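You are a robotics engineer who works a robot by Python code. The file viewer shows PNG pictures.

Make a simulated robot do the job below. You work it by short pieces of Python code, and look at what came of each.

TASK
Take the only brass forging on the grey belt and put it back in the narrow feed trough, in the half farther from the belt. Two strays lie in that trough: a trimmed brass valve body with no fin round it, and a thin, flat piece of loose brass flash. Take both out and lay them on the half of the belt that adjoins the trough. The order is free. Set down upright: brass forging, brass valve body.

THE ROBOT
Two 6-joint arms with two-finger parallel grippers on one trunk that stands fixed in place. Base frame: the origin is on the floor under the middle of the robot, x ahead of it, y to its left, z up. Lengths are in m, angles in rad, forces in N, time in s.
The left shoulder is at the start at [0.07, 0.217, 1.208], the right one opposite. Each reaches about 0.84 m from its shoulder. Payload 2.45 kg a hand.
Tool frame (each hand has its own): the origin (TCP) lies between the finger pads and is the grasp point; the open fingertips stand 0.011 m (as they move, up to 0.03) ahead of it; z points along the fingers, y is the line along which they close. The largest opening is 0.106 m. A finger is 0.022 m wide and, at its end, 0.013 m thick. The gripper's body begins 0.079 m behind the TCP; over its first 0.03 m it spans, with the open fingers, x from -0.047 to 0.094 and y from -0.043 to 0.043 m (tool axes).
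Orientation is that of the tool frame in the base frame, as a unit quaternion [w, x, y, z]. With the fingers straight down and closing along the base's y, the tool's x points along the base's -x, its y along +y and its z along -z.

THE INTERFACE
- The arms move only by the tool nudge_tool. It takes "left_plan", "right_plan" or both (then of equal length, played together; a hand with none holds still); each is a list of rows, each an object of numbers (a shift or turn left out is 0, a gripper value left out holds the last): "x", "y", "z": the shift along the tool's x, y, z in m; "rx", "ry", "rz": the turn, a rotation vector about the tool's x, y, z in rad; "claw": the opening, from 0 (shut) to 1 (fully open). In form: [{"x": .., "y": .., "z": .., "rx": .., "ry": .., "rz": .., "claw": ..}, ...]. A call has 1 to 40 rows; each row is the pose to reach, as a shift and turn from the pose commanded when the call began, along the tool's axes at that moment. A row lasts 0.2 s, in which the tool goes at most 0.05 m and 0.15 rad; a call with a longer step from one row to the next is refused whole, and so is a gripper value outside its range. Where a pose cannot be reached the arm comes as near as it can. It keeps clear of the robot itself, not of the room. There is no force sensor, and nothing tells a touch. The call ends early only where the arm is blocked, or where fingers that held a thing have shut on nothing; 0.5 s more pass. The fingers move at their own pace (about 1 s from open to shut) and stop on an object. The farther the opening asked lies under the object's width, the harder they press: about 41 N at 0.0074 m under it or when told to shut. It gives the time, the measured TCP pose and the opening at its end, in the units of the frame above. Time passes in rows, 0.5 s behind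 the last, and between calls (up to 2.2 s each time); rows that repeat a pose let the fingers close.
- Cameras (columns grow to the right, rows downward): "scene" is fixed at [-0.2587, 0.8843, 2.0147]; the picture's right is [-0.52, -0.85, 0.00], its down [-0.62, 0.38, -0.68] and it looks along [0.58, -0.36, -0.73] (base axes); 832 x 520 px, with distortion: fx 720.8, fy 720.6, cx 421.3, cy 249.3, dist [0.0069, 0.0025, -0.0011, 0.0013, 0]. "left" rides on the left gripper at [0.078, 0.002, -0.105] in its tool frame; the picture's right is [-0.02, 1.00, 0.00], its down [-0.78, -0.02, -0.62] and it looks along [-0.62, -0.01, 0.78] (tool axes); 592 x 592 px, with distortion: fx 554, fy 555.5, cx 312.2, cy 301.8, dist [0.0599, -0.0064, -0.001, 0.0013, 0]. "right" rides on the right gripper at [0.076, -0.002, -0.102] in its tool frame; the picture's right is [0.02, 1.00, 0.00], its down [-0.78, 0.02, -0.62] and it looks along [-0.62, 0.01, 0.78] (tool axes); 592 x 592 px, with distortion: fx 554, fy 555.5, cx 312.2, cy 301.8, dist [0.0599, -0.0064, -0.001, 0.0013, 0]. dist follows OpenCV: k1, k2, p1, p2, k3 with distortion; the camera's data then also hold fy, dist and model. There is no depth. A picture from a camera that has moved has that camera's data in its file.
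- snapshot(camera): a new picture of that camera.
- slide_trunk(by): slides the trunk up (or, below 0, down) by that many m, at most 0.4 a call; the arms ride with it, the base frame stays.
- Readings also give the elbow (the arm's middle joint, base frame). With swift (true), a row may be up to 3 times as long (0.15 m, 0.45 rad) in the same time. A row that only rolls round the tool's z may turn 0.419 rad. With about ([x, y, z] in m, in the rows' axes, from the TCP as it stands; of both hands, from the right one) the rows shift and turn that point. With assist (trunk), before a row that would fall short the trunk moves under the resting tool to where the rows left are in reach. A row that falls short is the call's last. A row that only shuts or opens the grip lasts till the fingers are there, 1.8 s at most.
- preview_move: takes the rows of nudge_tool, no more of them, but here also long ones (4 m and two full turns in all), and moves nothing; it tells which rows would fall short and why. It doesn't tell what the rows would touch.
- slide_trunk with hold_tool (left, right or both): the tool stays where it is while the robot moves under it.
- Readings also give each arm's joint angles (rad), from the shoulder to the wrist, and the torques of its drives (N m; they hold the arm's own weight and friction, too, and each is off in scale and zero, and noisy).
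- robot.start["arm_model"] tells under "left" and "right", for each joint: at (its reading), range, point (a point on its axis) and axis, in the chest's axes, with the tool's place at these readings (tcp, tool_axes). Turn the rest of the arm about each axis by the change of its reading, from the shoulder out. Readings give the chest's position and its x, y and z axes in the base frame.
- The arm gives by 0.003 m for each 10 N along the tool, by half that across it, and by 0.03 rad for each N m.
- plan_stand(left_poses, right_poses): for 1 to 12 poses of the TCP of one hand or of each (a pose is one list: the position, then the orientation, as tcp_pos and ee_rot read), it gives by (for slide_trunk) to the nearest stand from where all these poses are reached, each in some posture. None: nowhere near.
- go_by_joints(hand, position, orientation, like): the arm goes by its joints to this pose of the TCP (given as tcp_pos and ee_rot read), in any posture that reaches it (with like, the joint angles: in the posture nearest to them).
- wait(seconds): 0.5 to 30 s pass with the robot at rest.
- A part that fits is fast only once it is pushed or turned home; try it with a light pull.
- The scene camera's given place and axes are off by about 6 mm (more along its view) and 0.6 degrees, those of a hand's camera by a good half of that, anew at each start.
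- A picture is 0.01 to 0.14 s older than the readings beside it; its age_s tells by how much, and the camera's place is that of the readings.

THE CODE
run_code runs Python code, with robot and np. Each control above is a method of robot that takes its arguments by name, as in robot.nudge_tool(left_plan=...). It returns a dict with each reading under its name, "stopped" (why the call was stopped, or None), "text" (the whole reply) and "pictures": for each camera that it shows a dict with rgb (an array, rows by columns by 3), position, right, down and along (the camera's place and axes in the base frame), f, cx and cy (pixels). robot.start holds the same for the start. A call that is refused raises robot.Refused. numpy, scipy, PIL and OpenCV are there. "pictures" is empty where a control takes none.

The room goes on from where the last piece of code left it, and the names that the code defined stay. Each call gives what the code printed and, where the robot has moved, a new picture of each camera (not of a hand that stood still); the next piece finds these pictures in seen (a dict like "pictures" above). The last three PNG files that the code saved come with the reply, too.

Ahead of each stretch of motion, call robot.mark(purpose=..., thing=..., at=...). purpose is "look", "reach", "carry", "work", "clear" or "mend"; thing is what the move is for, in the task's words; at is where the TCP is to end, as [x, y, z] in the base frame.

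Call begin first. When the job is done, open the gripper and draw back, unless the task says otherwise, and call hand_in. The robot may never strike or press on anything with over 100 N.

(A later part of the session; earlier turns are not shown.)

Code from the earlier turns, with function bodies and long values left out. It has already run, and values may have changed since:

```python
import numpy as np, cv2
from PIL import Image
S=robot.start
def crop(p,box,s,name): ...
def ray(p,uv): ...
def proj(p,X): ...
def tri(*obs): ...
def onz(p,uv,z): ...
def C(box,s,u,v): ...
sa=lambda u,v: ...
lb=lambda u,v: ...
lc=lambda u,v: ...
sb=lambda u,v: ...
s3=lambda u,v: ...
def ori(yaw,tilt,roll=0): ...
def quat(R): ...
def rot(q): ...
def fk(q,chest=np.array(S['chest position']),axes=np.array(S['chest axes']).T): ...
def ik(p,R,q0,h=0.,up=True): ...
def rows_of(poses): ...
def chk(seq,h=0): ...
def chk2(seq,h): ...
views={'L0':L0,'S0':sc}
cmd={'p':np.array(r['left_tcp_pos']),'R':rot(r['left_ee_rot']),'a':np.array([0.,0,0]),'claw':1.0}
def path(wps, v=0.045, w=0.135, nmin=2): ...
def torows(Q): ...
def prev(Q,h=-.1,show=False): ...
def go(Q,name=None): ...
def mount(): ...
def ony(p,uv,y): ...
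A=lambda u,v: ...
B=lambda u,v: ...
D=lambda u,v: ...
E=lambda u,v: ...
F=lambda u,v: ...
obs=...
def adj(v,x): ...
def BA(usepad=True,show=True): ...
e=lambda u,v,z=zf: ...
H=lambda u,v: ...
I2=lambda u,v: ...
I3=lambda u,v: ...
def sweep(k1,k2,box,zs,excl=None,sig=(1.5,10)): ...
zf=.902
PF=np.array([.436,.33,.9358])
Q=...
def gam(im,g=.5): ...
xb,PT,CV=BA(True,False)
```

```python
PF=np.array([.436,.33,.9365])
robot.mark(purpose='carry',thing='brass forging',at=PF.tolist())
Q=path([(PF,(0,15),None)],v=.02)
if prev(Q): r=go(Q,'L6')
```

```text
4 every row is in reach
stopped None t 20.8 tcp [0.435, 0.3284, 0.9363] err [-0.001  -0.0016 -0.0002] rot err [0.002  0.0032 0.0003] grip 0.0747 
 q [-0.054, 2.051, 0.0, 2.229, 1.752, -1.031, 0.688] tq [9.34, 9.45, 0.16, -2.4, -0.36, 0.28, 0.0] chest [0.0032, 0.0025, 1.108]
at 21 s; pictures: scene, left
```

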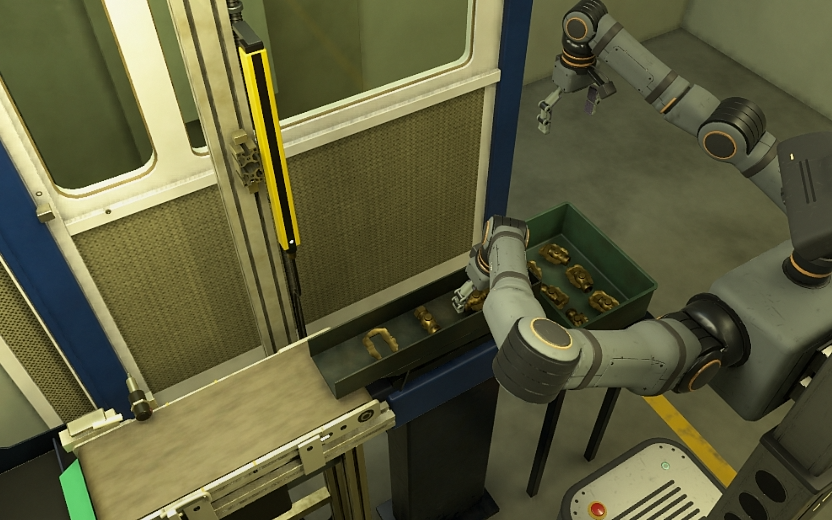

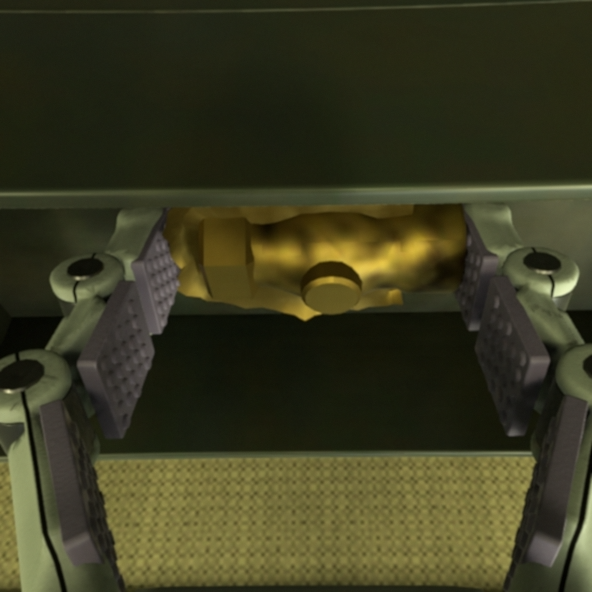

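```python
obs['tcorner'].append(('L6',(10,317)))
xb,PT,CV=BA(True,False);print({k:PT[k].round(4) for k in('tcorner','vboss','vhex','f_in-','gboss','ghex')})
for z in(.898,.902,.906):
    print(z,onz(CV['L6'],(420,312.5),z),onz(CV['L5'],(575,248),z),onz(CV['L1'],(300,253),z))
VT=-17
zt=ori(0,VT)[:,2];GV=np.array([.440,.4398,.9165])-.021*zt;print(GV)
Qo=np.array([np.r_[cmd['p'],cmd['a'],.86]])
cmd['claw']=.86
Q=path([([.436,.333,.985],(0,11),.86),([.45,.385,1.015],(0,-3),.7),(GV-.065*zt,(0,VT),.5)],w=.12)
prev(np.vstack([Qo,Q]),show=True)
chk2([(GV,0,VT),([.42,.785,.925],-100,VT),([.42,.785,1.0],-100,VT),([.42,.785,.925],-110,VT),([.41,.79,.925],-110,VT),([.49,.72,.925],-100,VT),([.49,.72,.925],-110,VT)],-.1)
```

```text
cost 23.2 hand [-0.0004 -0.001  -0.0004 -0.0001 -0.0016 -0.0028] scene [-0.0009  0.0005 -0.0089 -0.0057  0.0011 -0.0034] pad [ 0.0107  0.0111 -0.0155  0.0532]
{'tcorner': array([0.4875, 0.2214, 0.906 ]), 'vboss': array([0.4401, 0.4393, 0.9308]), 'vhex': array([0.4655, 0.4392, 0.9269]), 'f_in-': array([0.4723, 0.5284, 0.9038]), 'gboss': array([0.4189, 0.7684, 0.9233]), 'ghex': array([0.4424, 0.7581, 0.9188])}
0.898 [0.4996 0.3658 0.898 ] [0.4973 0.4294 0.898 ] [0.4927 0.3967 0.898 ]
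0.902 [0.494  0.3646 0.902 ] [0.4928 0.4267 0.902 ] [0.4901 0.3969 0.902 ]
0.906 [0.4883 0.3633 0.906 ] [0.4884 0.424  0.906 ] [0.4875 0.3971 0.906 ]
[0.44613981 0.4398     0.9365824 ]
[ 0.436  0.33   0.936  0.    15.     0.     0.86 ] [-0.08  2.08  0.    2.21  1.77 -1.    0.67] 0.0
[ 0.436  0.33   0.954  0.    14.024  0.     0.86 ] [-0.06  2.15  0.    2.19  1.88 -0.99  0.61] 0.0
[ 0.436  0.334  0.988  0.    10.263  0.     0.858] [-0.05  2.32  0.    2.1   2.14 -1.01  0.45] 0.0
[0.443 0.358 1.008 0.    3.413 0.    0.787] [-0.13  2.42  0.    1.92  2.34 -1.13  0.26] 0.0
[ 0.45   0.387  1.015  0.    -3.437  0.     0.694] [-0.24  2.47  0.    1.74  2.45 -1.26  0.11] 0.0
[  0.458   0.413   1.012   0.    -10.218   0.      0.602] [-0.38  2.51  0.    1.56  2.51 -1.38 -0.01] 0.0
[  0.463   0.431   1.004   0.    -14.739   0.      0.535] [-0.49  2.53  0.    1.43  2.55 -1.45 -0.08] 0.0
[  0.465   0.44    0.999   0.    -17.      0.      0.5  ] [-0.55  2.54  0.    1.36  2.56 -1.49 -0.12] 0.0
8 every row is in reach
[0.44613981 0.4398     0.9365824 ] 0 -17 [-0.58  2.45  0.    1.5   2.46 -1.34 -0.05] 0.0
[0.42, 0.785, 0.925] -100 -17 [-0.91  2.08  0.    0.61  2.38 -1.12 -2.51] 0.0
[0.42, 0.785, 1.0] -100 -17 [-0.85  2.14  0.    0.47  2.39 -1.29 -2.57] 0.0
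[0.42, 0.785, 0.925] -110 -17 [-0.83  2.04  0.    0.66  2.34 -1.09 -2.68] 0.0
[0.41, 0.79, 0.925] -110 -17 [-0.79  2.01  0.    0.68  2.3  -1.09 -2.68] 0.0
[0.49, 0.72, 0.925] -100 -17 [-0.95  2.24  0.    0.71  2.43 -1.09 -2.33] 0.0
[0.49, 0.72, 0.925] -110 -17 [-0.89  2.2   0.    0.77  2.4  -1.05 -2.49] 0.0
at 23 s; pictures: scene
```

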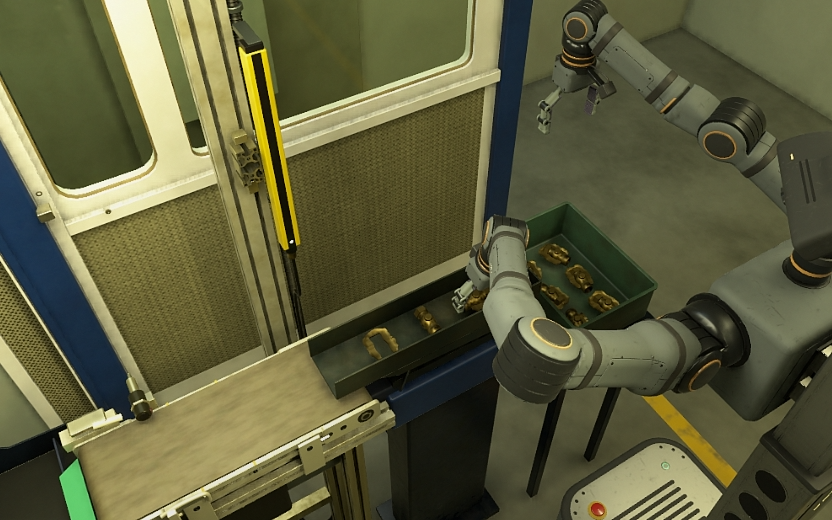

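```python
robot.mark(purpose='clear',thing='brass forging',at=PF.tolist())
r=go(Qo,'L7')
robot.mark(purpose='reach',thing='brass valve body',at=GV.tolist())
Q=path([([.435,.332,.982],(0,12),.86),([.442,.388,1.005],(0,-2),.72),(GV+[.004,0,.055],(0,VT),.5)],w=.12)
if r['left_grip_width']>.085 and prev(Q,show=True): r=go(Q,'L8')
Image.fromarray(views['L7']['rgb']).save('a.png')
```

```text
stopped None t 24.8 tcp [0.4328, 0.33, 0.9368] err [-0.0032  0.      0.0003] rot err [ 0.0003  0.0052 -0.002 ] grip 0.0906 
 q [-0.049, 2.042, 0.0, 2.227, 1.751, -1.042, 0.682] tq [9.03, 8.97, -0.16, -2.21, -0.27, 0.18, -0.09] chest [0.0028, 0.0026, 1.108]
[ 0.435  0.33   0.952  0.    14.435  0.     0.86 ] [-0.05  2.12  0.    2.2   1.85 -1.    0.63] 0.0
[ 0.435  0.332  0.982  0.    12.01   0.     0.86 ] [-0.03  2.26  0.    2.14  2.06 -1.01  0.51] 0.0
[0.437 0.352 0.998 0.    6.185 0.    0.816] [-0.08  2.34  0.    2.    2.23 -1.1   0.34] 0.0
[0.441 0.378 1.004 0.    0.359 0.    0.748] [-0.16  2.38  0.    1.86  2.32 -1.2   0.21] 0.0
[ 0.444  0.401  1.005  0.    -5.466  0.     0.676] [-0.26  2.42  0.    1.72  2.4  -1.29  0.1 ] 0.0
[  0.447   0.421   1.001   0.    -11.233   0.      0.594] [-0.37  2.46  0.    1.58  2.46 -1.38  0.01] 0.0
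[  0.449   0.434   0.995   0.    -15.078   0.      0.532] [-0.46  2.48  0.    1.49  2.49 -1.44 -0.05] 0.0
[  0.45    0.44    0.992   0.    -17.      0.      0.5  ] [-0.5   2.49  0.    1.44  2.5  -1.47 -0.08] 0.0
8 every row is in reach
stopped None t 26.9 tcp [0.4477, 0.439, 0.9928] err [-0.0024 -0.0008  0.0012] rot err [ 0.0006 -0.0036  0.004 ] grip 0.0532 
 q [-0.464, 2.477, 0.0, 1.478, 2.482, -1.47, -0.054] tq [13.28, 9.15, -0.14, -4.44, -0.09, -0.41, -0.03] chest [0.0031, 0.0024, 1.108]
at 27 s; pictures: scene, left, a.png
```

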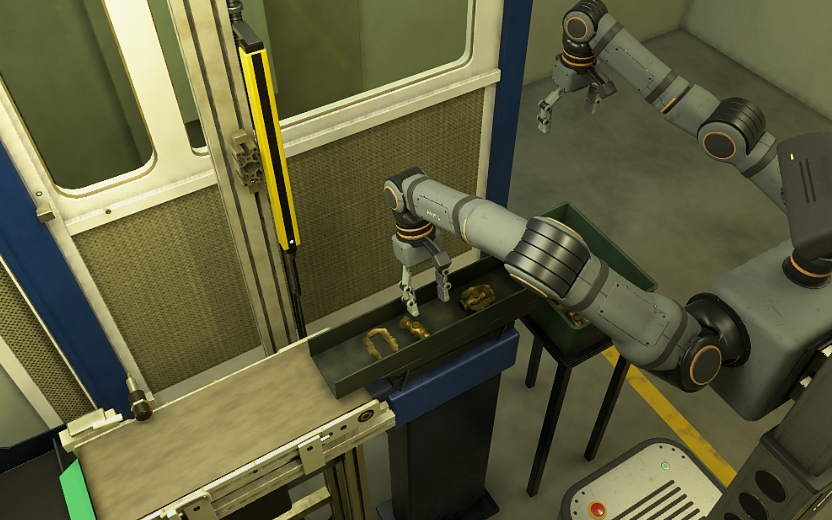

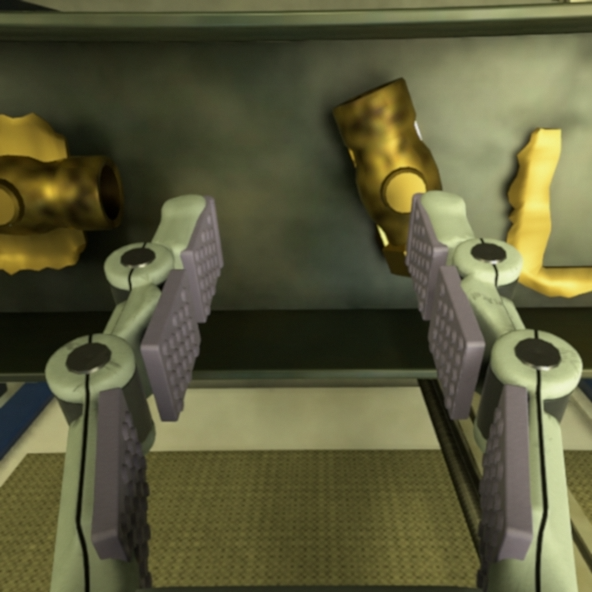

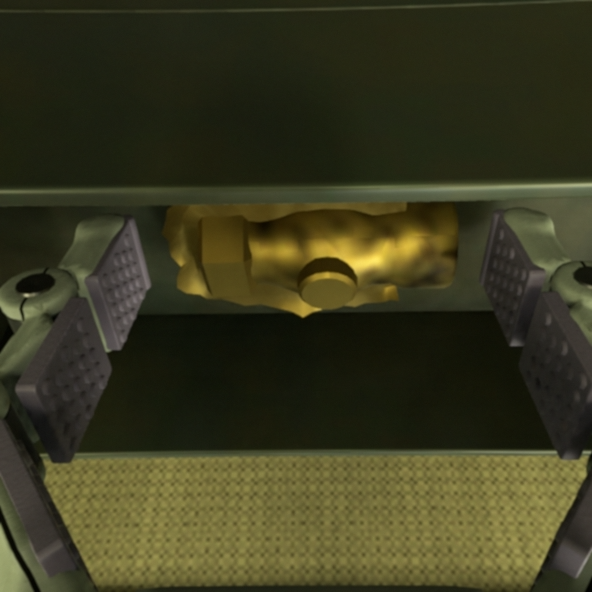

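```python
views['S8']=seen['scene'];v2=robot.snapshot(camera='left')['pictures']['left']
crop(np.hstack([views['L8']['rgb'][60:310,320:470],v2['rgb'][60:310,320:592]]),(0,0,422,250),3.5,'a.png')
crop(np.vstack([views['S1']['rgb'][275:370,350:510],views['S8']['rgb'][275:370,350:510]]),(0,0,160,190),6,'b.png')
crop(views['L8'],(320,60,592,310),5,'c.png')
```

```text
at 27 s; pictures: a.png, b.png, c.png
```

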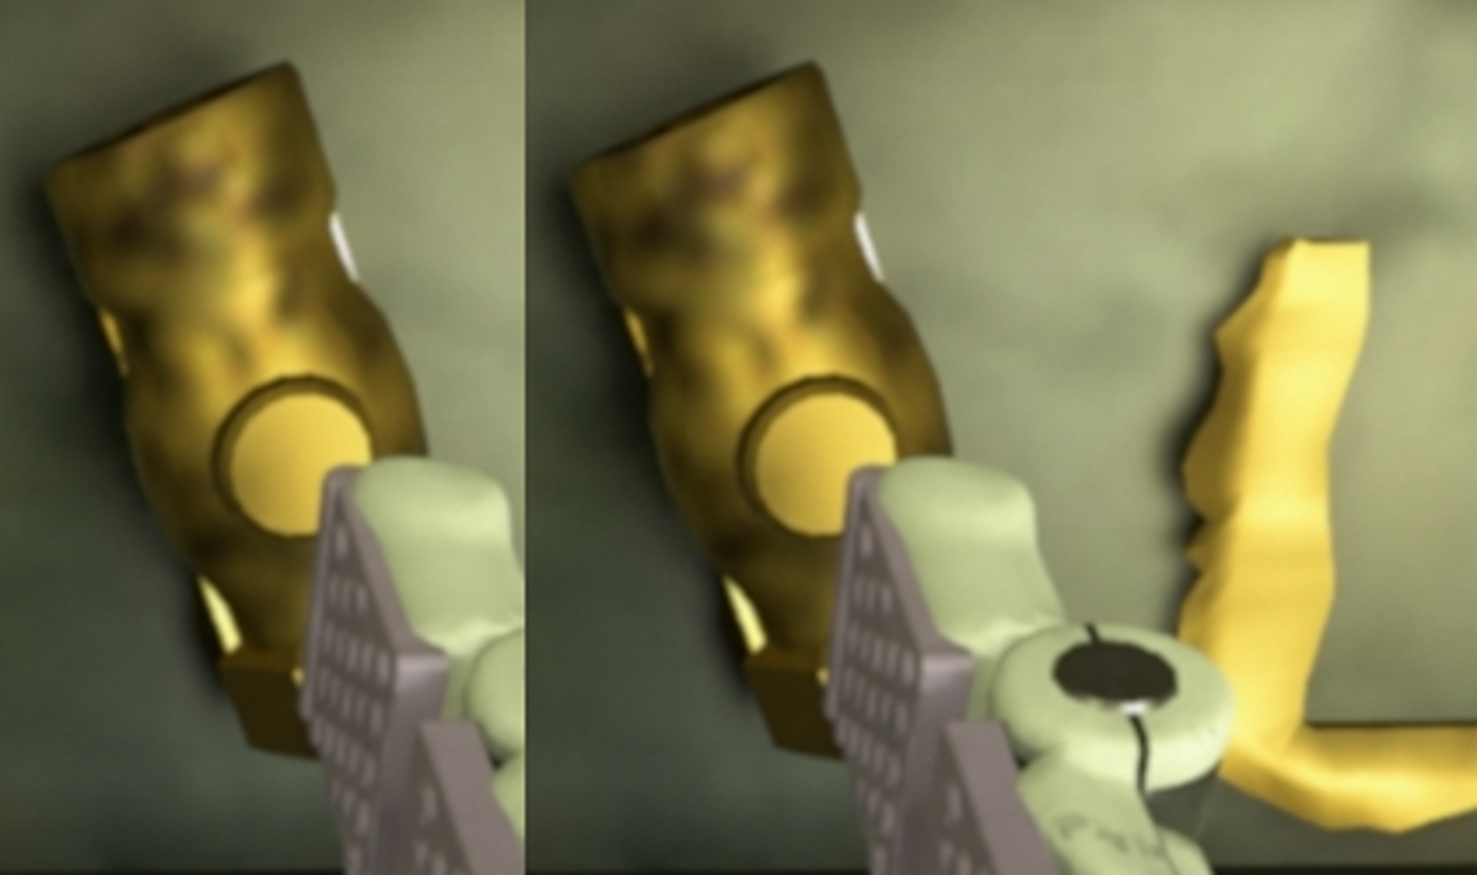

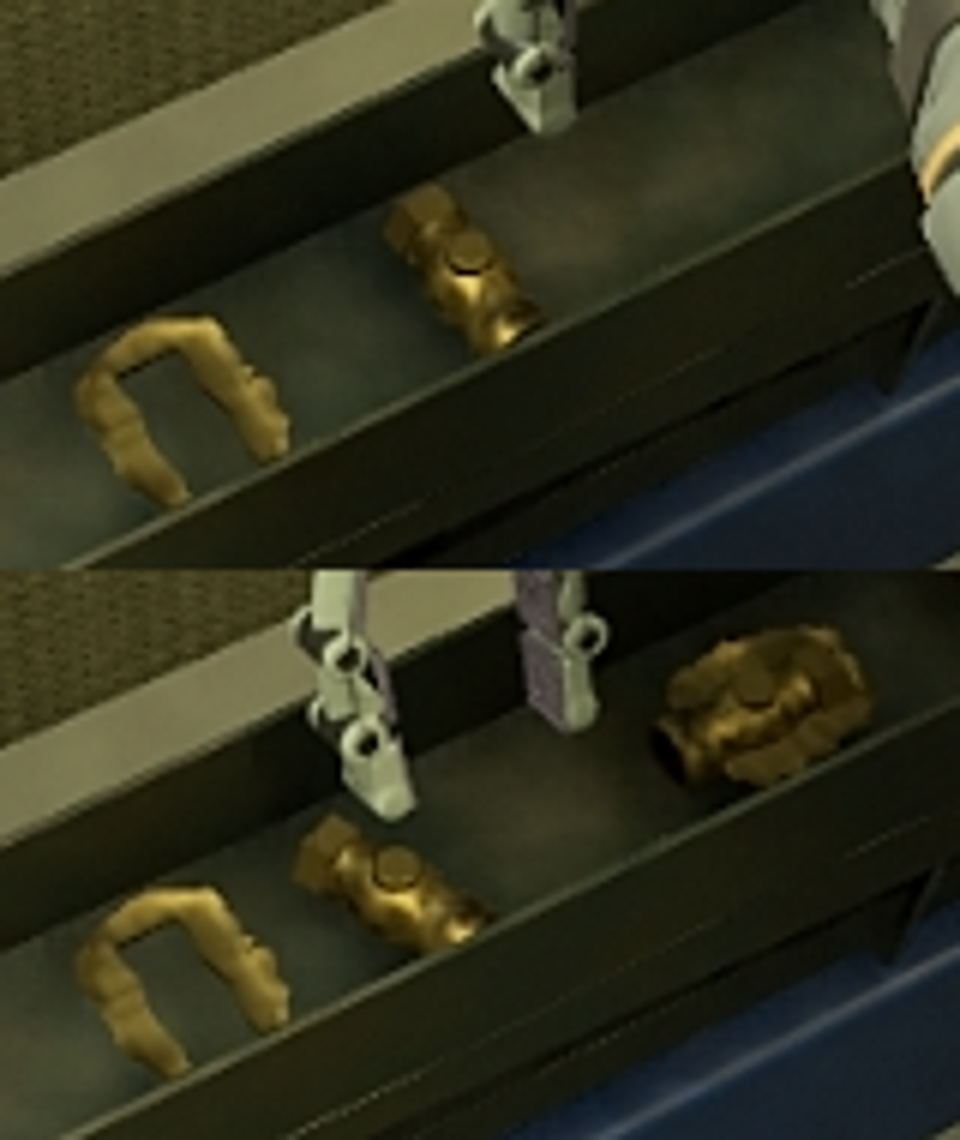

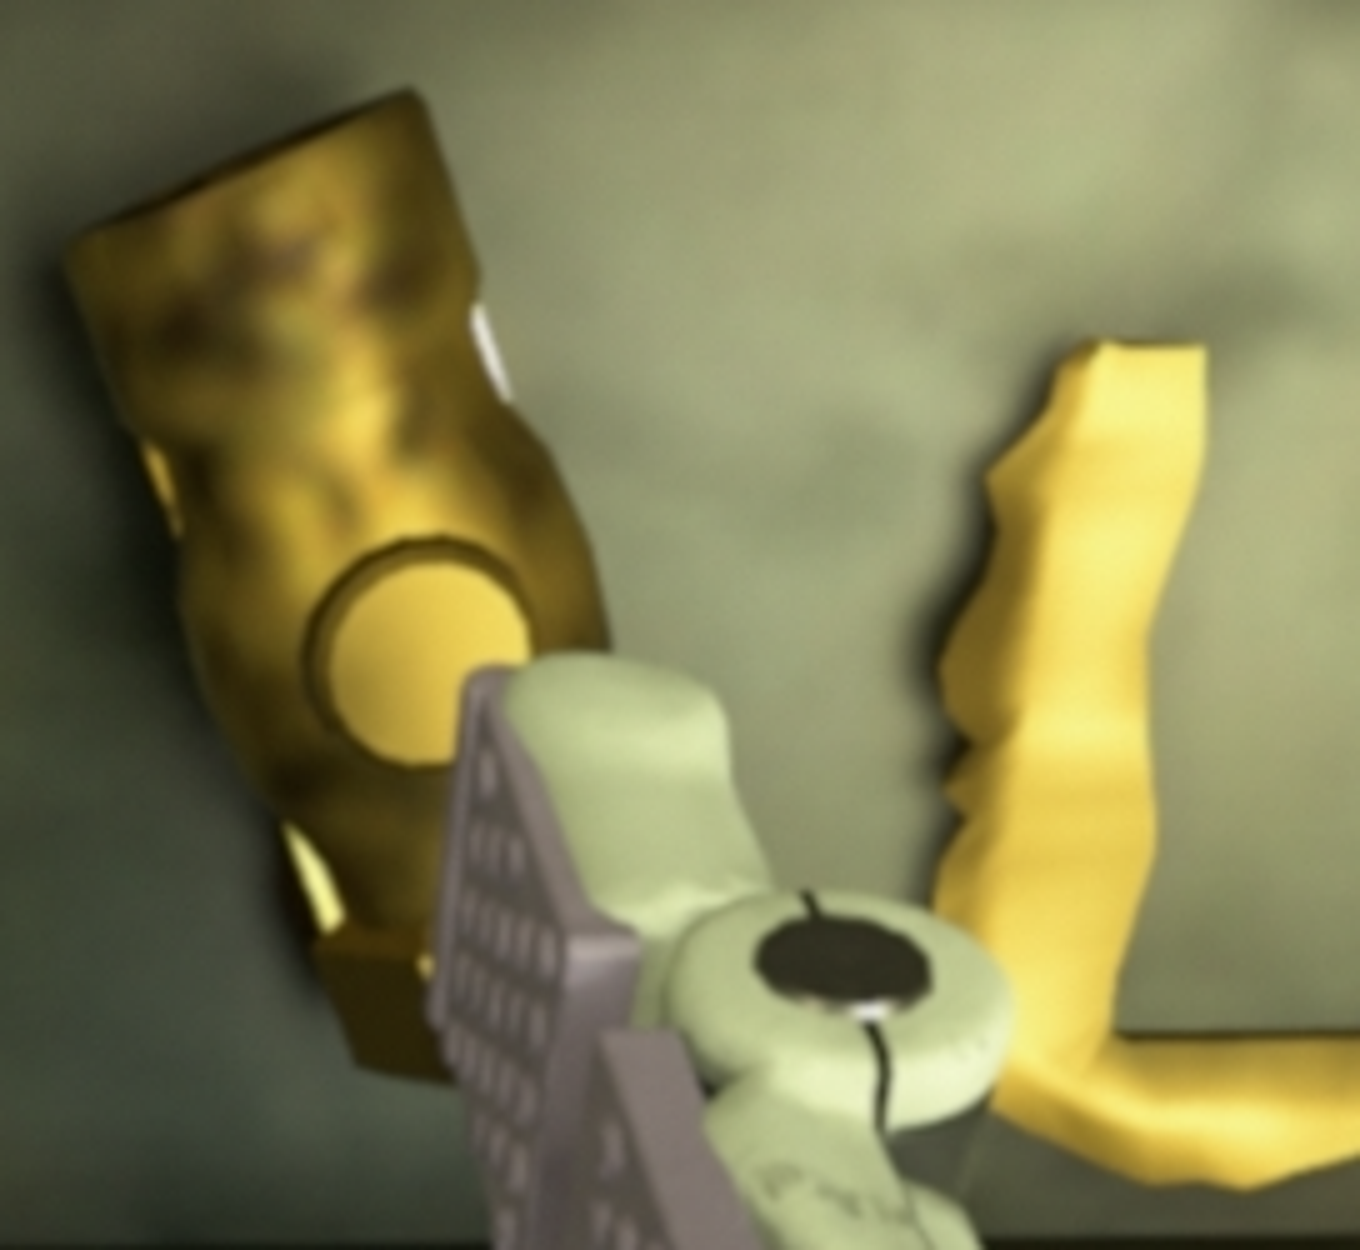

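```python
J=lambda u,v:('L8',C((320,60),5,u,v));K8=lambda u,v:('S0',C((350,180),6,u,v))
obs['f_tipin'].append(J(1205,348));obs['f_in-'].append(J(1113,1037));obs['f_out-'].append(J(992,1103))
obs['f_b1']=[B(727,338),D(789,240),J(986,477)];obs['f_b2']=[B(700,432),D(753,347),J(940,665)];obs['f_end']=[B(846,688),D(918,632),J(1246,1192)]
obs['vboss2']=[J(429,662),K8(397,864)]
xb,PT,CV=BA(True,True)
j=lambda u,v,z:onz(CV['L8'],C((320,60),5,u,v),z)
for z in(.915,.918):
    a,b=j(62,243,z),j(418,88,z);print('bore',a,b,(a+b)/2,np.linalg.norm(a-b),np.degrees(np.arctan2(*(b-a)[1::-1]))-90)
    m=(a+b)/2;d=PT['vboss2']-m;print(np.degrees(np.arctan2(d[1],d[0])))
    a,b=j(205,700,z),j(592,545,z);print('belly',a,b,(a+b)/2,np.linalg.norm(a-b))
print('hex',onz(CV['S0'],K8(333,835)[1],.928))
for q,s in[((214,198),-1),((223.5,266),-1),((413,194),1),((405,262),1)]: print(ony(CV['T'],q,s*.0268))
for bx in[(.425,.48,.415,.445),(.41,.435,.385,.44),(.42,.44,.485,.51)]: print('floor',sweep('L1','L8',bx,np.arange(.885,.925,.001),sig=(2,10)))
```

```text
cost 66.8 hand [-0.0005 -0.0014  0.001  -0.0013 -0.0006 -0.0029] scene [-0.0008  0.0011 -0.0105 -0.0053  0.0002 -0.0042] pad [ 0.0106  0.0113 -0.015   0.0528]
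vboss [0.4415 0.4397 0.9293] [0.0015 0.0005 0.003 ] [0.2, 0.2, 0.1]
vhex [0.4669 0.4396 0.9253] [0.0016 0.0006 0.003 ] [0.1, 0.1, 0.1]
f_tipin [0.4217 0.5276 0.9022] [0.0008 0.0007 0.0019] [0.1, 0.1, 0.0]
f_in- [0.4737 0.5288 0.9019] [0.0011 0.0008 0.0023] [0.1, 0.1, 0.6, 0.4]
f_out- [0.4774 0.5155 0.9052] [0.0013 0.0009 0.0026] [0.8, 1.5, 1.9, 8.2]
f_in+ [0.4732 0.5517 0.9028] [0.0014 0.0009 0.0026] [0.1, 0.0]
f_tip+ [0.4199 0.5549 0.9057] [0.0018 0.0017 0.0043] [0.2, 0.2]
f_bump [0.4527 0.5674 0.9031] [0.002  0.0018 0.0041] [0.0, 0.0]
f_tip- [0.4217 0.5241 0.901 ] [0.0011 0.0008 0.0026] [0.3, 0.4, 0.2]
LED [0.7067 0.594  0.98  ] [0.0022 0.0011 0.0022] [0.2, 0.1, 0.1]
gboss [0.4194 0.7696 0.9221] [0.0006 0.0013 0.0016] [0.4, 0.2, 0.1]
ghex [0.443  0.7593 0.9176] [0.0008 0.0012 0.0016] [0.3, 0.3, 0.2]
m1 [0.5427 0.8344 0.8875] [0.0013 0.0016 0.0018] [0.6, 0.9, 0.5]
m2 [0.5434 0.9253 0.8868] [0.0013 0.0019 0.0018] [0.2, 0.6, 0.4]
m3 [0.3571 0.8351 0.888 ] [0.0006 0.0015 0.0018] [0.2, 0.1]
m4 [0.358  0.9258 0.8868] [0.0007 0.0019 0.0017] [0.0, 0.0]
h1 [0.4454 0.7515 0.9169] [0.0009 0.0013 0.0018] [0.4, 0.3]
h2 [0.4357 0.7549 0.9174] [0.0008 0.0013 0.0018] [0.2, 0.1]
h3 [0.4416 0.7687 0.9158] [0.0008 0.0014 0.0018] [0.1, 0.1]
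h4 [0.451  0.7646 0.9164] [0.0009 0.0013 0.0017] [0.2, 0.1]
fin1 [0.4533 0.7439 0.9102] [0.001  0.0012 0.0018] [0.1, 0.1]
fin2 [0.4081 0.7441 0.9064] [0.0007 0.0015 0.0024] [0.1, 0.1]
fin3 [0.398  0.7477 0.908 ] [0.0006 0.0015 0.0024] [0.5, 0.3]
fin4 [0.4375 0.7934 0.9089] [0.0008 0.0016 0.0018] [0.1, 0.0]
fin5 [0.4079 0.7953 0.9104] [0.0006 0.0016 0.0018] [0.1, 0.0]
fin6 [0.396  0.7653 0.907 ] [0.0006 0.0016 0.0021] [0.2, 0.2]
fin7 [0.457  0.7571 0.9096] [0.001  0.0013 0.0018] [0.3, 0.2]
red [0.5265 0.9524 0.9119] [0.0013 0.0024 0.0016] [0.3, 0.4, 0.2]
cor [0.6497 1.2827 0.8826] [0.0039 0.0082 0.0034] [0.1, 0.1]
blk [0.568  0.945  0.9089] [0.0019 0.0027 0.002 ] [0.0, 0.0]
tcorner [0.4889 0.2215 0.9048] [0.0015 0.0012 0.0013] [0.4, 0.2, 0.3]
f_b1 [0.4298 0.5122 0.9055] [0.0009 0.0007 0.002 ] [0.2, 0.3, 0.3]
f_b2 [0.4428 0.5099 0.9076] [0.0009 0.0007 0.0022] [0.1, 0.1, 0.1]
f_end [0.4852 0.5388 0.9066] [0.0013 0.0011 0.0026] [0.4, 0.1, 0.2]
vboss2 [0.4373 0.4688 0.9307] [0.0009 0.0005 0.0028] [0.0, 0.3]
bore [0.4118 0.4452 0.915 ] [0.4028 0.4686 0.915 ] [0.4073 0.4569 0.915 ] 0.025071098898931447 21.037511025421807
21.69657876249201
belly [0.4427 0.4554 0.915 ] [0.4324 0.4822 0.915 ] [0.43755 0.4688  0.915  ] 0.02871114766079543
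bore [0.4117 0.4451 0.918 ] [0.4028 0.4682 0.918 ] [0.40725 0.45665 0.918  ] 0.024755201473629754 21.070745232549044
22.074096273738142
belly [0.4421 0.4551 0.918 ] [0.4319 0.4816 0.918 ] [0.437   0.46835 0.918  ] 0.028395246080990352
hex [0.4598 0.4796 0.928 ]
[ 0.0083 -0.0268  0.0322]
[-0.0137 -0.0268  0.0316]
[0.0095 0.0268 0.0302]
[-0.0131  0.0268  0.0314]
floor (np.float64(0.925), np.float64(0.332))
floor (np.float64(0.9), np.float64(0.077))
floor (np.float64(0.91), np.float64(0.871))
at 27 s; pictures: none, as the robot has not moved
```

```python
obs['f_out-']=obs['f_out-'][:-1]
xb,PT,CV=BA(True,False);print({k:PT[k].round(4) for k in('tcorner','vboss','vboss2','f_in-','f_tipin','f_b2','gboss','ghex')})
VY=21.5;zt=ori(VY,VT)[:,2]
GV=np.array([*PT['vboss2'][:2],.9155]);GV=GV+zt*(.9372-.9155)/zt[2];print(GV)
robot.mark(purpose='reach',thing='brass valve body',at=GV.tolist())
Q=path([(GV+[.003,.001,.034],(VY,VT),.44)])
if prev(Q,show=True): r=go(Q,'L9')
```

```text
cost 25.2 hand [-0.0005 -0.0013  0.0007 -0.0011 -0.0011 -0.003 ] scene [-0.0009  0.001  -0.0101 -0.0053  0.0004 -0.0038] pad [ 0.0106  0.0112 -0.0151  0.0529]
{'tcorner': array([0.4885, 0.2215, 0.9052]), 'vboss': array([0.4412, 0.4396, 0.9294]), 'vboss2': array([0.4374, 0.4689, 0.9309]), 'f_in-': array([0.4738, 0.5289, 0.9019]), 'f_tipin': array([0.4217, 0.5278, 0.9019]), 'f_b2': array([0.443 , 0.5101, 0.907 ]), 'gboss': array([0.4193, 0.7693, 0.9224]), 'ghex': array([0.4429, 0.759 , 0.9179])}
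[0.44354664 0.47132528 0.9372    ]
[  0.45    0.444   0.989   2.704 -17.      0.      0.492] [-0.51  2.48  0.    1.43  2.5  -1.47 -0.04] 0.0
[  0.449   0.452   0.984   8.113 -17.      0.      0.477] [-0.52  2.44  0.    1.41  2.5  -1.48  0.03] 0.0
[  0.448   0.462   0.978  14.807 -17.      0.      0.459] [-0.53  2.4   0.    1.38  2.5  -1.48  0.11] 0.0
[  0.447   0.469   0.973  19.269 -17.      0.      0.446] [-0.54  2.38  0.    1.36  2.5  -1.49  0.17] 0.0
[  0.447   0.472   0.971  21.5   -17.      0.      0.44 ] [-0.54  2.37  0.    1.35  2.5  -1.49  0.19] 0.0
5 every row is in reach
stopped None t 28.6 tcp [0.4448, 0.4726, 0.9721] err [-0.0017  0.0003  0.0009] rot err [ 0.0021 -0.0042  0.0009] grip 0.0462 
 q [-0.497, 2.344, 0.0, 1.386, 2.471, -1.487, 0.22] tq [12.66, 11.03, -0.53, -4.47, -0.01, -0.48, -0.1] chest [0.0033, 0.0026, 1.108]
at 29 s; pictures: scene, left
```

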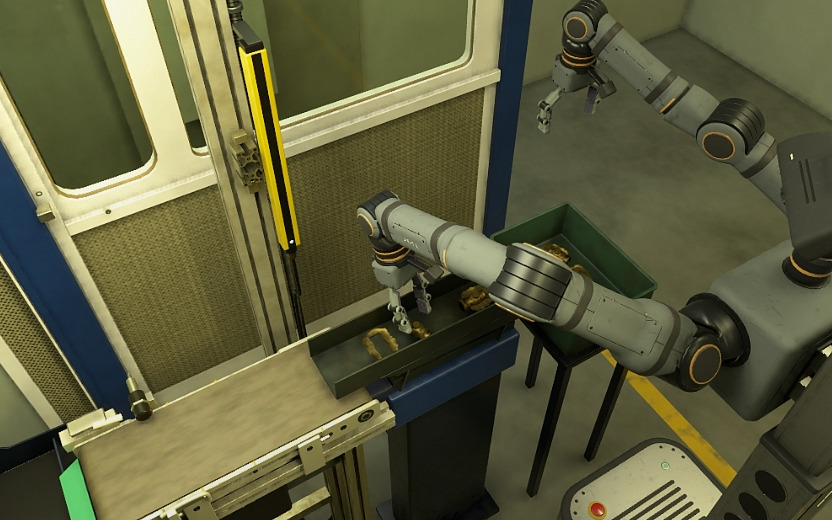

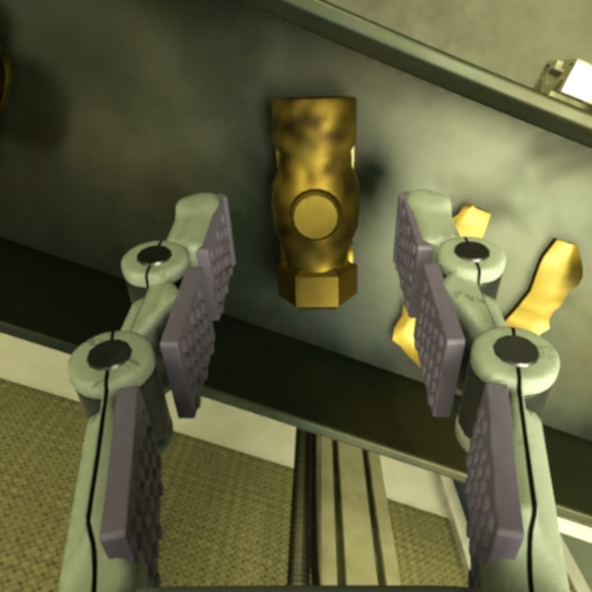

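```python
obs['vboss2'].append(('L9',(316,216.5)));obs['f_tipin'].append(('L9',(491,214)));obs['f_bump'].append(('L9',(549.5,329)));obs['f_tip+'].append(('L9',(566,241)))
xb,PT,CV=BA(True,False);print({k:PT[k].round(4) for k in('tcorner','vboss','vboss2','f_in-','f_tipin','f_b2','f_bump','f_tip+','gboss','ghex')})
if abs(PT['vboss2'][2]-.9315)<.003:
    Q=path([(GV,(VY,VT),.44)],v=.03);q=Q[-1].copy();q[6]=.16;Q=np.vstack([Q,q])
    if prev(Q): r=go(Q,'L10')
```

```text
cost 29.9 hand [-0.0006 -0.0011 -0.0002  0.0007 -0.0003 -0.003 ] scene [-0.0006  0.0006 -0.0083 -0.006   0.0007 -0.0034] pad [ 0.0107  0.0112 -0.0153  0.0532]
{'tcorner': array([0.4872, 0.222 , 0.9061]), 'vboss': array([0.44  , 0.4397, 0.9305]), 'vboss2': array([0.436 , 0.4691, 0.9319]), 'f_in-': array([0.4721, 0.5288, 0.9034]), 'f_tipin': array([0.4202, 0.5276, 0.9036]), 'f_b2': array([0.4414, 0.51  , 0.9087]), 'f_bump': array([0.451 , 0.5672, 0.9046]), 'f_tip+': array([0.4196, 0.5561, 0.9038]), 'gboss': array([0.4189, 0.7686, 0.9229]), 'ghex': array([0.4425, 0.7583, 0.9183])}
4 every row is in reach
stopped None t 30.3 tcp [0.4419, 0.4722, 0.9373] err [-0.0016  0.0009  0.0001] rot err [-0.0002 -0.0026  0.0011] grip 0.0266 
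 q [-0.546, 2.318, 0.0, 1.417, 2.45, -1.417, 0.23] tq [13.42, 10.16, 0.02, -4.43, 0.12, -0.43, -0.06] chest [0.0032, 0.0027, 1.108]
at 30 s; pictures: scene, left
```

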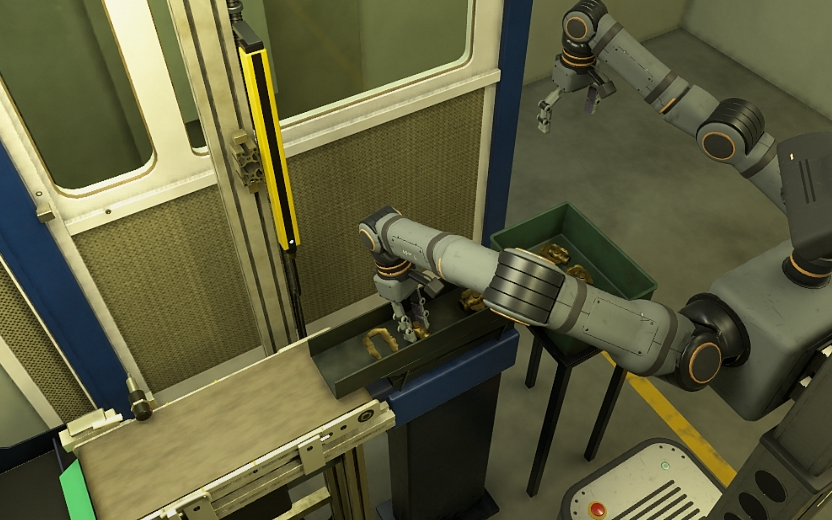

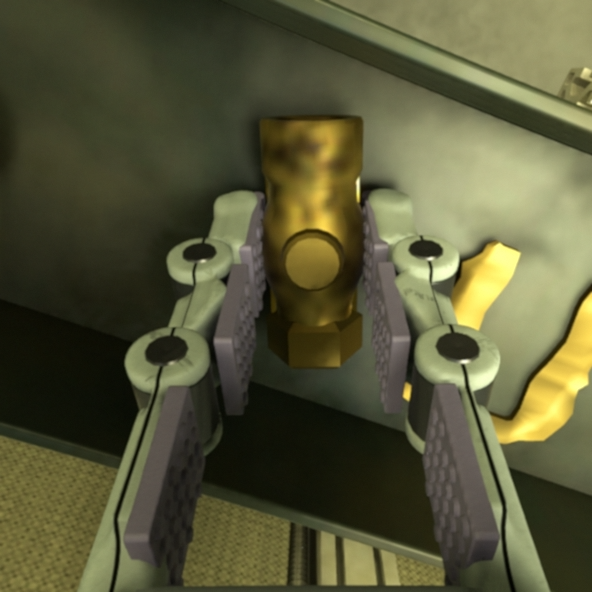

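```python
obs['f_tipin'].append(('L10',(521,253)));obs['f_bump'].append(('L10',(589,385)));obs['f_in+'].append(('L10',(513,420)))
xb,PT,CV=BA(True,False);print({k:PT[k].round(4) for k in('tcorner','vboss','vboss2','f_in-','f_in+','f_tipin','f_b2','f_bump','f_tip+','gboss','ghex')})
print('belt',sweep('L2','L3',(.46,.52,.8,.88),np.arange(.88,.905,.0005)),sweep('L3','L4',(.44,.50,.82,.88),np.arange(.88,.905,.0005)))
print('belt corners',[onz(CV['S0'],C((0,300),3,*q),.892) for q in [(232,452),(920,125),(1115,300),(420,658),(285,655)]])
PV=np.array([.484,.734,.9272]);PY=-110
Q1=path([([.447,.475,.995],(19,VT),None),([.46,.55,1.025],(-25,VT),None),([.475,.66,1.02],(-80,VT),None),(PV+[0,-.004,.06],(PY+2,VT),None),(PV+[0,0,.008],(PY,VT),None)],v=.04,w=.14)
Q=np.vstack([Q1[:-1],[np.r_[PV+[0,0,dz],PY,VT,0,.16] for dz in(.009,.003,0)]])
prev(Q,show=True)
```

```text
cost 33.6 hand [-0.0008 -0.0014  0.0002 -0.0003  0.0008 -0.0025] scene [-0.0007  0.0009 -0.0088 -0.0056  0.0005 -0.0043] pad [ 0.0107  0.0115 -0.015   0.0532]
{'tcorner': array([0.4876, 0.2222, 0.9055]), 'vboss': array([0.44  , 0.44  , 0.9309]), 'vboss2': array([0.4362, 0.4693, 0.9321]), 'f_in-': array([0.4723, 0.5291, 0.9036]), 'f_in+': array([0.4712, 0.5516, 0.9051]), 'f_tipin': array([0.4205, 0.5279, 0.9037]), 'f_b2': array([0.4416, 0.5103, 0.9087]), 'f_bump': array([0.4512, 0.5674, 0.905 ]), 'f_tip+': array([0.4199, 0.5564, 0.9039]), 'gboss': array([0.419 , 0.7688, 0.9226]), 'ghex': array([0.4425, 0.7585, 0.918 ])}
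belt (np.float64(0.8915), np.float64(0.931)) (np.float64(0.8915), np.float64(0.941))
belt corners [array([0.531 , 1.0819, 0.892 ]), array([0.5344, 0.6541, 0.892 ]), array([0.3586, 0.6092, 0.892 ]), array([0.3594, 1.0261, 0.892 ]), array([0.398 , 1.0863, 0.892 ])]
[  0.444   0.472   0.953  21.253 -17.      0.      0.16 ] [-0.56  2.35  0.    1.37  2.49 -1.45  0.2 ] 0.0
[  0.446   0.473   0.984  20.087 -17.      0.      0.16 ] [-0.52  2.38  0.    1.34  2.5  -1.52  0.17] 0.0
[  0.45    0.484   1.007  13.534 -17.      0.      0.16 ] [-0.53  2.41  0.    1.27  2.5  -1.57  0.03] 0.0
[  0.452   0.497   1.014   5.753 -17.      0.      0.16 ] [-0.54  2.42  0.    1.23  2.48 -1.59 -0.13] 0.0
[  0.454   0.51    1.019  -2.029 -17.      0.      0.16 ] [-0.56  2.43  0.    1.19  2.45 -1.6  -0.28] 0.0
[  0.456   0.523   1.022  -9.811 -17.      0.      0.16 ] [-0.57  2.43  0.    1.16  2.41 -1.6  -0.43] 0.0
[  0.458   0.537   1.024 -17.592 -17.      0.      0.16 ] [-0.57  2.43  0.    1.14  2.38 -1.59 -0.57] 0.0
[  0.46    0.551   1.025 -25.373 -17.      0.      0.16 ] [-0.58  2.42  0.    1.12  2.34 -1.57 -0.72] 0.0
[  0.462   0.565   1.025 -33.154 -17.      0.      0.16 ] [-0.58  2.41  0.    1.11  2.3  -1.55 -0.86] 0.0
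[  0.464   0.58    1.025 -40.935 -17.      0.      0.16 ] [-0.58  2.39  0.    1.09  2.27 -1.52 -1.01] 0.0
[  0.466   0.595   1.024 -48.716 -17.      0.      0.16 ] [-0.58  2.38  0.    1.08  2.23 -1.49 -1.15] 0.0
[  0.468   0.61    1.023 -56.498 -17.      0.      0.16 ] [-0.58  2.35  0.    1.06  2.2  -1.45 -1.3 ] 0.0
[  0.471   0.626   1.022 -64.279 -17.      0.      0.16 ] [-0.58  2.33  0.    1.04  2.18 -1.42 -1.45] 0.0
[  0.473   0.643   1.021 -72.06  -17.      0.      0.16 ] [-0.58  2.31  0.    1.01  2.16 -1.38 -1.61] 0.0
[  0.475   0.66    1.02  -79.841 -17.      0.      0.16 ] [-0.59  2.29  0.    0.97  2.16 -1.35 -1.78] 0.0
[  0.477   0.678   1.017 -87.622 -17.      0.      0.16 ] [-0.62  2.27  0.    0.91  2.19 -1.31 -1.97] 0.0
[  0.48    0.698   1.011 -95.404 -17.      0.      0.16 ] [-0.68  2.25  0.    0.82  2.24 -1.27 -2.17] 0.0
[   0.483    0.718    1.001 -103.186  -17.       0.       0.16 ] [-0.76  2.24  0.    0.72  2.33 -1.23 -2.39] 0.0
[   0.484    0.732    0.974 -109.053  -17.       0.       0.16 ] [-0.86  2.22  0.    0.66  2.42 -1.17 -2.55] 0.0
[   0.484    0.734    0.948 -109.888  -17.       0.       0.16 ] [-0.89  2.2   0.    0.68  2.44 -1.12 -2.56] 0.0
[   0.484    0.734    0.936 -110.     -17.       0.       0.16 ] [-0.91  2.2   0.    0.69  2.44 -1.09 -2.56] 0.0
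[   0.484    0.734    0.93  -110.     -17.       0.       0.16 ] [-0.93  2.2   0.    0.69  2.45 -1.08 -2.56] 0.0
[   0.484    0.734    0.927 -110.     -17.       0.       0.16 ] [-0.93  2.2   0.    0.69  2.45 -1.07 -2.56] 0.0
23 every row is in reach
at 30 s; pictures: scene
```

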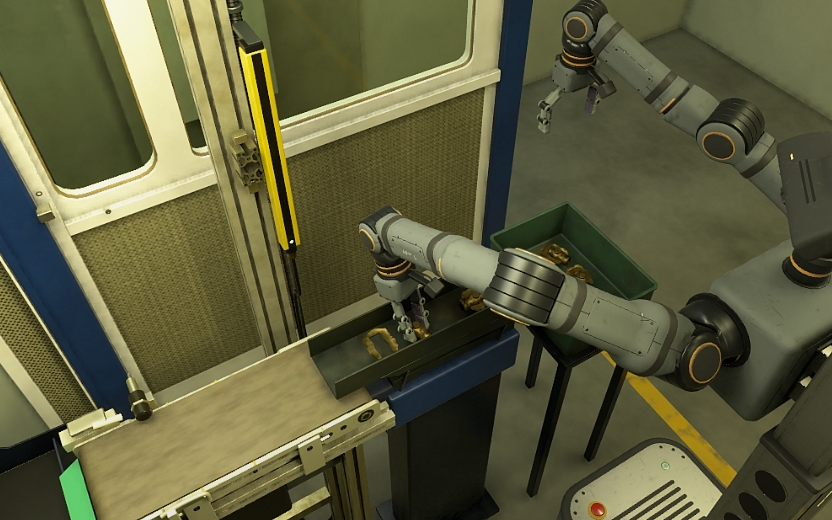

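```python
robot.mark(purpose='carry',thing='brass valve body',at=PV.tolist())
r=go(Q,'L11')
```

```text
stopped None t 36.1 tcp [0.4821, 0.7323, 0.9281] err [-0.0019 -0.0017  0.0009] rot err [-0.0004 -0.0029  0.0038] grip 0.0266 
 q [-0.845, 2.169, 0.0, 0.77, 2.36, -1.065, -2.506] tq [14.57, 11.84, -0.09, -6.39, -0.34, 0.37, -0.04] chest [0.0041, 0.0024, 1.1074]
at 36 s; pictures: scene, left
```

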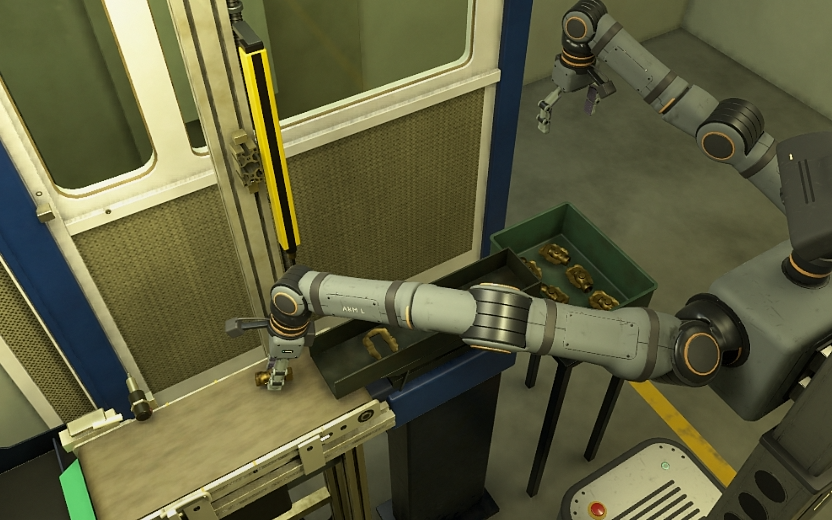

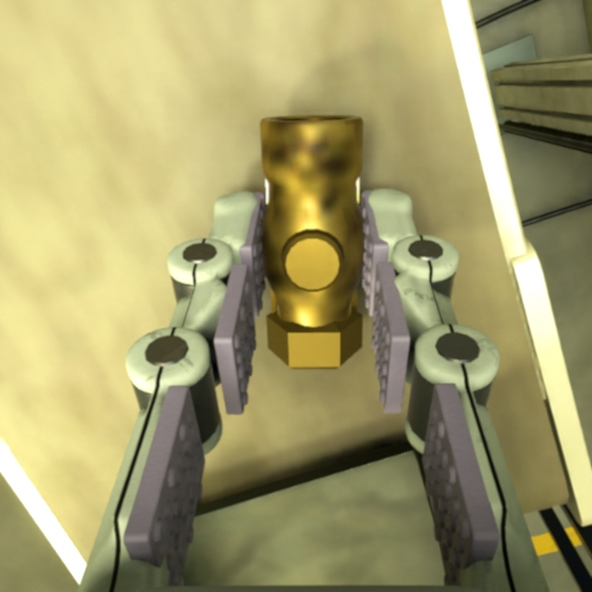

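```python
def ortho(k,z,box=(.40,.50,.49,.59),res=.0002):
    xs=np.arange(box[0],box[1],res);ys=np.arange(box[2],box[3],res);Y,X=np.meshgrid(ys,xs)
    uv=proj(CV[k],np.c_[X.ravel(),Y.ravel(),np.full(X.size,z)]).astype(np.float32).reshape(*X.shape,2)
    return cv2.remap(views[k]['rgb'],uv[...,0],uv[...,1],cv2.INTER_CUBIC),X,Y
o,X,Y=ortho('L0',.906);o=o.astype(int);m=(o[...,0]-o[...,2]>45)
FP=np.c_[X[m],Y[m]];cm=FP.mean(0);print('centroid',cm,FP.min(0),FP.max(0))
Image.fromarray(np.hstack([o.astype(np.uint8),ortho('L1',.906)[0],np.dstack([m*255]*3).astype(np.uint8)])).save('a.png')
for yaw in(-12,-9,-6,-3,0):
  u=np.array([np.cos(np.radians(yaw)),np.sin(np.radians(yaw))]);v=np.array([-u[1],u[0]]);a=(FP-cm)@u;b=(FP-cm)@v
  ss=np.arange(-.03,.0251,.0025)
  print(yaw,'-',np.array([b[abs(a-s)<.00125].min()*1e3 for s in ss]).round(1));print(yaw,'+',np.array([b[abs(a-s)<.00125].max()*1e3 for s in ss]).round(1))
print(ss)
```

```text
centroid [0.45351258 0.53945474] [0.4006 0.5112] [0.4854 0.5676]
-12 - [-28.5 -29.4 -29.5 -30.6 -31.5 -31.2 -29.8 -28.9 -29.6 -29.9 -30.  -29.5 -27.7 -26.4 -26.2 -25.2 -25.4 -25.2 -24.3 -23.4 -22.8 -22.7 -22. ]
-12 + [20.8 22.4 22.7 23.4 24.1 24.6 24.6 25.1 26.7 27.  26.7 27.1 28.6 29.5 29.9 30.  29.7 29.4 29.  27.7 24.6 21.7 19.5]
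-9 - [-27.7 -28.  -28.9 -30.4 -30.5 -29.5 -28.3 -28.8 -29.5 -29.7 -29.6 -28.6 -26.4 -26.6 -25.4 -25.9 -25.8 -25.6 -24.6 -24.  -23.8 -23.4 -22.8]
-9 + [21.3 23.3 23.9 24.1 24.9 25.3 25.4 25.1 26.5 27.4 27.4 26.7 27.5 28.9 29.5 29.6 29.5 29.1 28.5 27.8 25.2 21.6 19.3]
-6 - [-26.5 -27.  -28.7 -29.3 -29.  -27.8 -27.7 -28.6 -29.2 -29.3 -28.9 -27.2 -26.6 -26.2 -26.  -26.3 -26.3 -25.6 -25.  -24.8 -24.8 -24.4 -23.5]
-6 + [22.1 23.7 25.  25.2 25.5 26.  26.2 26.1 26.2 27.4 27.7 27.3 26.8 27.9 28.9 29.2 29.1 28.7 28.2 27.4 26.1 22.5 19.1]
-3 - [-25.2 -26.5 -28.  -28.1 -27.2 -26.6 -27.4 -28.5 -28.8 -28.5 -27.6 -26.6 -26.5 -25.9 -26.6 -26.7 -26.6 -25.9 -25.6 -25.8 -25.5 -25.2 -23.8]
-3 + [22.9 24.2 25.7 26.3 26.3 26.7 26.9 26.9 26.4 27.1 28.  27.8 26.9 27.  28.1 28.6 28.7 28.4 27.7 27.  26.  23.5 18.6]
0 - [-24.3 -26.3 -26.9 -26.5 -25.7 -26.3 -27.5 -28.3 -28.3 -27.9 -26.3 -26.5 -26.1 -26.7 -27.1 -27.1 -26.7 -26.3 -26.7 -26.7 -26.5 -25.9 -22.7]
0 + [23.7 24.9 26.3 27.3 27.3 27.3 27.5 27.5 27.3 26.7 27.7 28.1 27.7 26.5 27.1 28.1 28.1 28.1 27.5 26.5 25.7 24.1 19.1]
[-0.03   -0.0275 -0.025  -0.0225 -0.02   -0.0175 -0.015  -0.0125 -0.01   -0.0075 -0.005  -0.0025 -0.      0.0025  0.005   0.0075  0.01    0.0125  0.015
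  0.0175  0.02    0.0225  0.025 ]
at 36 s; pictures: a.png
```

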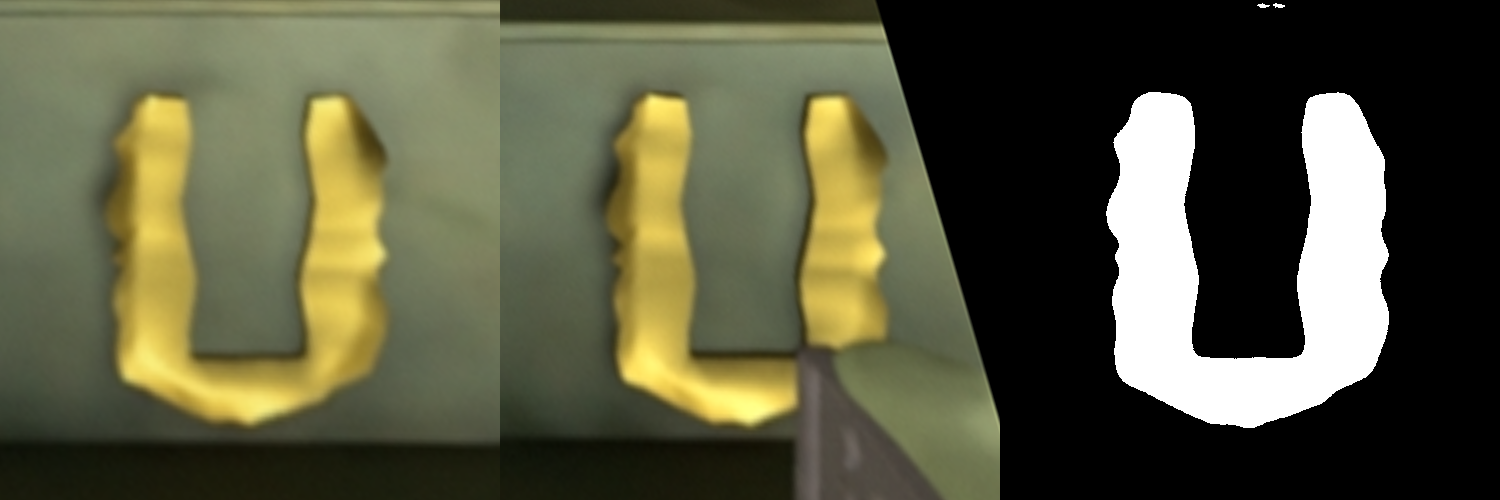

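```python
robot.mark(purpose='clear',thing='brass valve body',at=PV.tolist())
r=go(np.array([np.r_[cmd['p'],cmd['a'],.45]]),'L12')
GF=np.array([.4535,.5392,.932])
robot.mark(purpose='reach',thing='loose brass flash',at=GF.tolist())
Q=path([(PV+[0,-.003,.052],(-109,VT),.47),([.47,.65,1.015],(-62,-11),.58),([.456,.56,1.008],(-12,-2),.64),(GF+[0,0,.035],(-1,0),.64)],v=.045,w=.14)
if r['left_grip_width']>.042 and prev(Q,show=True): r=go(Q,'L13')
Image.fromarray(views['L12']['rgb']).save('a.png')
```

```text
stopped None t 36.9 tcp [0.4816, 0.7322, 0.9284] err [-0.0024 -0.0018  0.0012] rot err [-0.0028 -0.0015 -0.0034] grip 0.0476 
 q [-0.845, 2.168, 0.0, 0.77, 2.363, -1.066, -2.519] tq [12.69, 11.55, -0.4, -5.89, -0.19, 0.35, -0.04] chest [0.004, 0.0021, 1.1074]
[   0.484    0.734    0.945 -109.897  -17.       0.       0.455] [-0.9   2.2   0.    0.68  2.44 -1.11 -2.56] 0.0
[   0.484    0.731    0.98  -108.942  -16.999    0.       0.471] [-0.84  2.22  0.    0.66  2.41 -1.18 -2.55] 0.0
[   0.482    0.716    0.997 -101.246  -16.214    0.       0.503] [-0.78  2.25  0.    0.7   2.35 -1.25 -2.37] 0.0
[  0.48    0.703   1.005 -93.477 -15.266   0.      0.522] [-0.76  2.26  0.    0.73  2.33 -1.29 -2.2 ] 0.0
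[  0.477   0.69    1.009 -85.715 -14.272   0.      0.538] [-0.74  2.28  0.    0.76  2.32 -1.34 -2.05] 0.0
[  0.475   0.677   1.012 -77.957 -13.244   0.      0.553] [-0.72  2.29  0.    0.78  2.32 -1.38 -1.89] 0.0
[  0.472   0.664   1.014 -70.203 -12.181   0.      0.567] [-0.7   2.3   0.    0.81  2.32 -1.41 -1.74] 0.0
[  0.47    0.651   1.015 -62.457 -11.068   0.      0.579] [-0.68  2.3   0.    0.85  2.32 -1.44 -1.59] 0.0
[  0.468   0.637   1.015 -54.726  -9.856   0.      0.592] [-0.65  2.3   0.    0.89  2.33 -1.46 -1.43] 0.0
[  0.466   0.623   1.015 -47.013  -8.533   0.      0.605] [-0.61  2.29  0.    0.94  2.33 -1.47 -1.26] 0.0
[  0.463   0.61    1.014 -39.314  -7.132   0.      0.617] [-0.56  2.28  0.    1.    2.32 -1.47 -1.1 ] 0.0
[  0.461   0.596   1.013 -31.623  -5.685   0.      0.627] [-0.51  2.26  0.    1.07  2.31 -1.47 -0.92] 0.0
[  0.459   0.582   1.011 -23.935  -4.223   0.      0.635] [-0.45  2.24  0.    1.15  2.29 -1.46 -0.74] 0.0
[  0.457   0.568   1.009 -16.244  -2.778   0.      0.639] [-0.39  2.21  0.    1.23  2.26 -1.44 -0.56] 0.0
[ 0.455  0.554  1.001 -8.622 -1.387  0.     0.64 ] [-0.33  2.17  0.    1.32  2.22 -1.41 -0.36] 0.0
[ 0.454  0.544  0.979 -3.541 -0.463  0.     0.64 ] [-0.3   2.12  0.    1.4   2.16 -1.37 -0.21] 0.0
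[ 0.454  0.539  0.967 -1.    -0.     0.     0.64 ] [-0.3   2.09  0.    1.43  2.12 -1.34 -0.14] 0.0
17 every row is in reach
stopped None t 41.6 tcp [0.4521, 0.538, 0.9672] err [-0.0014 -0.0012  0.0002] rot err [ 0.      0.004  -0.0005] grip 0.0675 
 q [-0.255, 2.066, 0.0, 1.461, 2.086, -1.37, -0.117] tq [10.27, 14.22, -0.06, -3.33, 0.09, 0.02, -0.1] chest [0.0034, 0.0021, 1.1084]
at 42 s; pictures: scene, left, a.png
```

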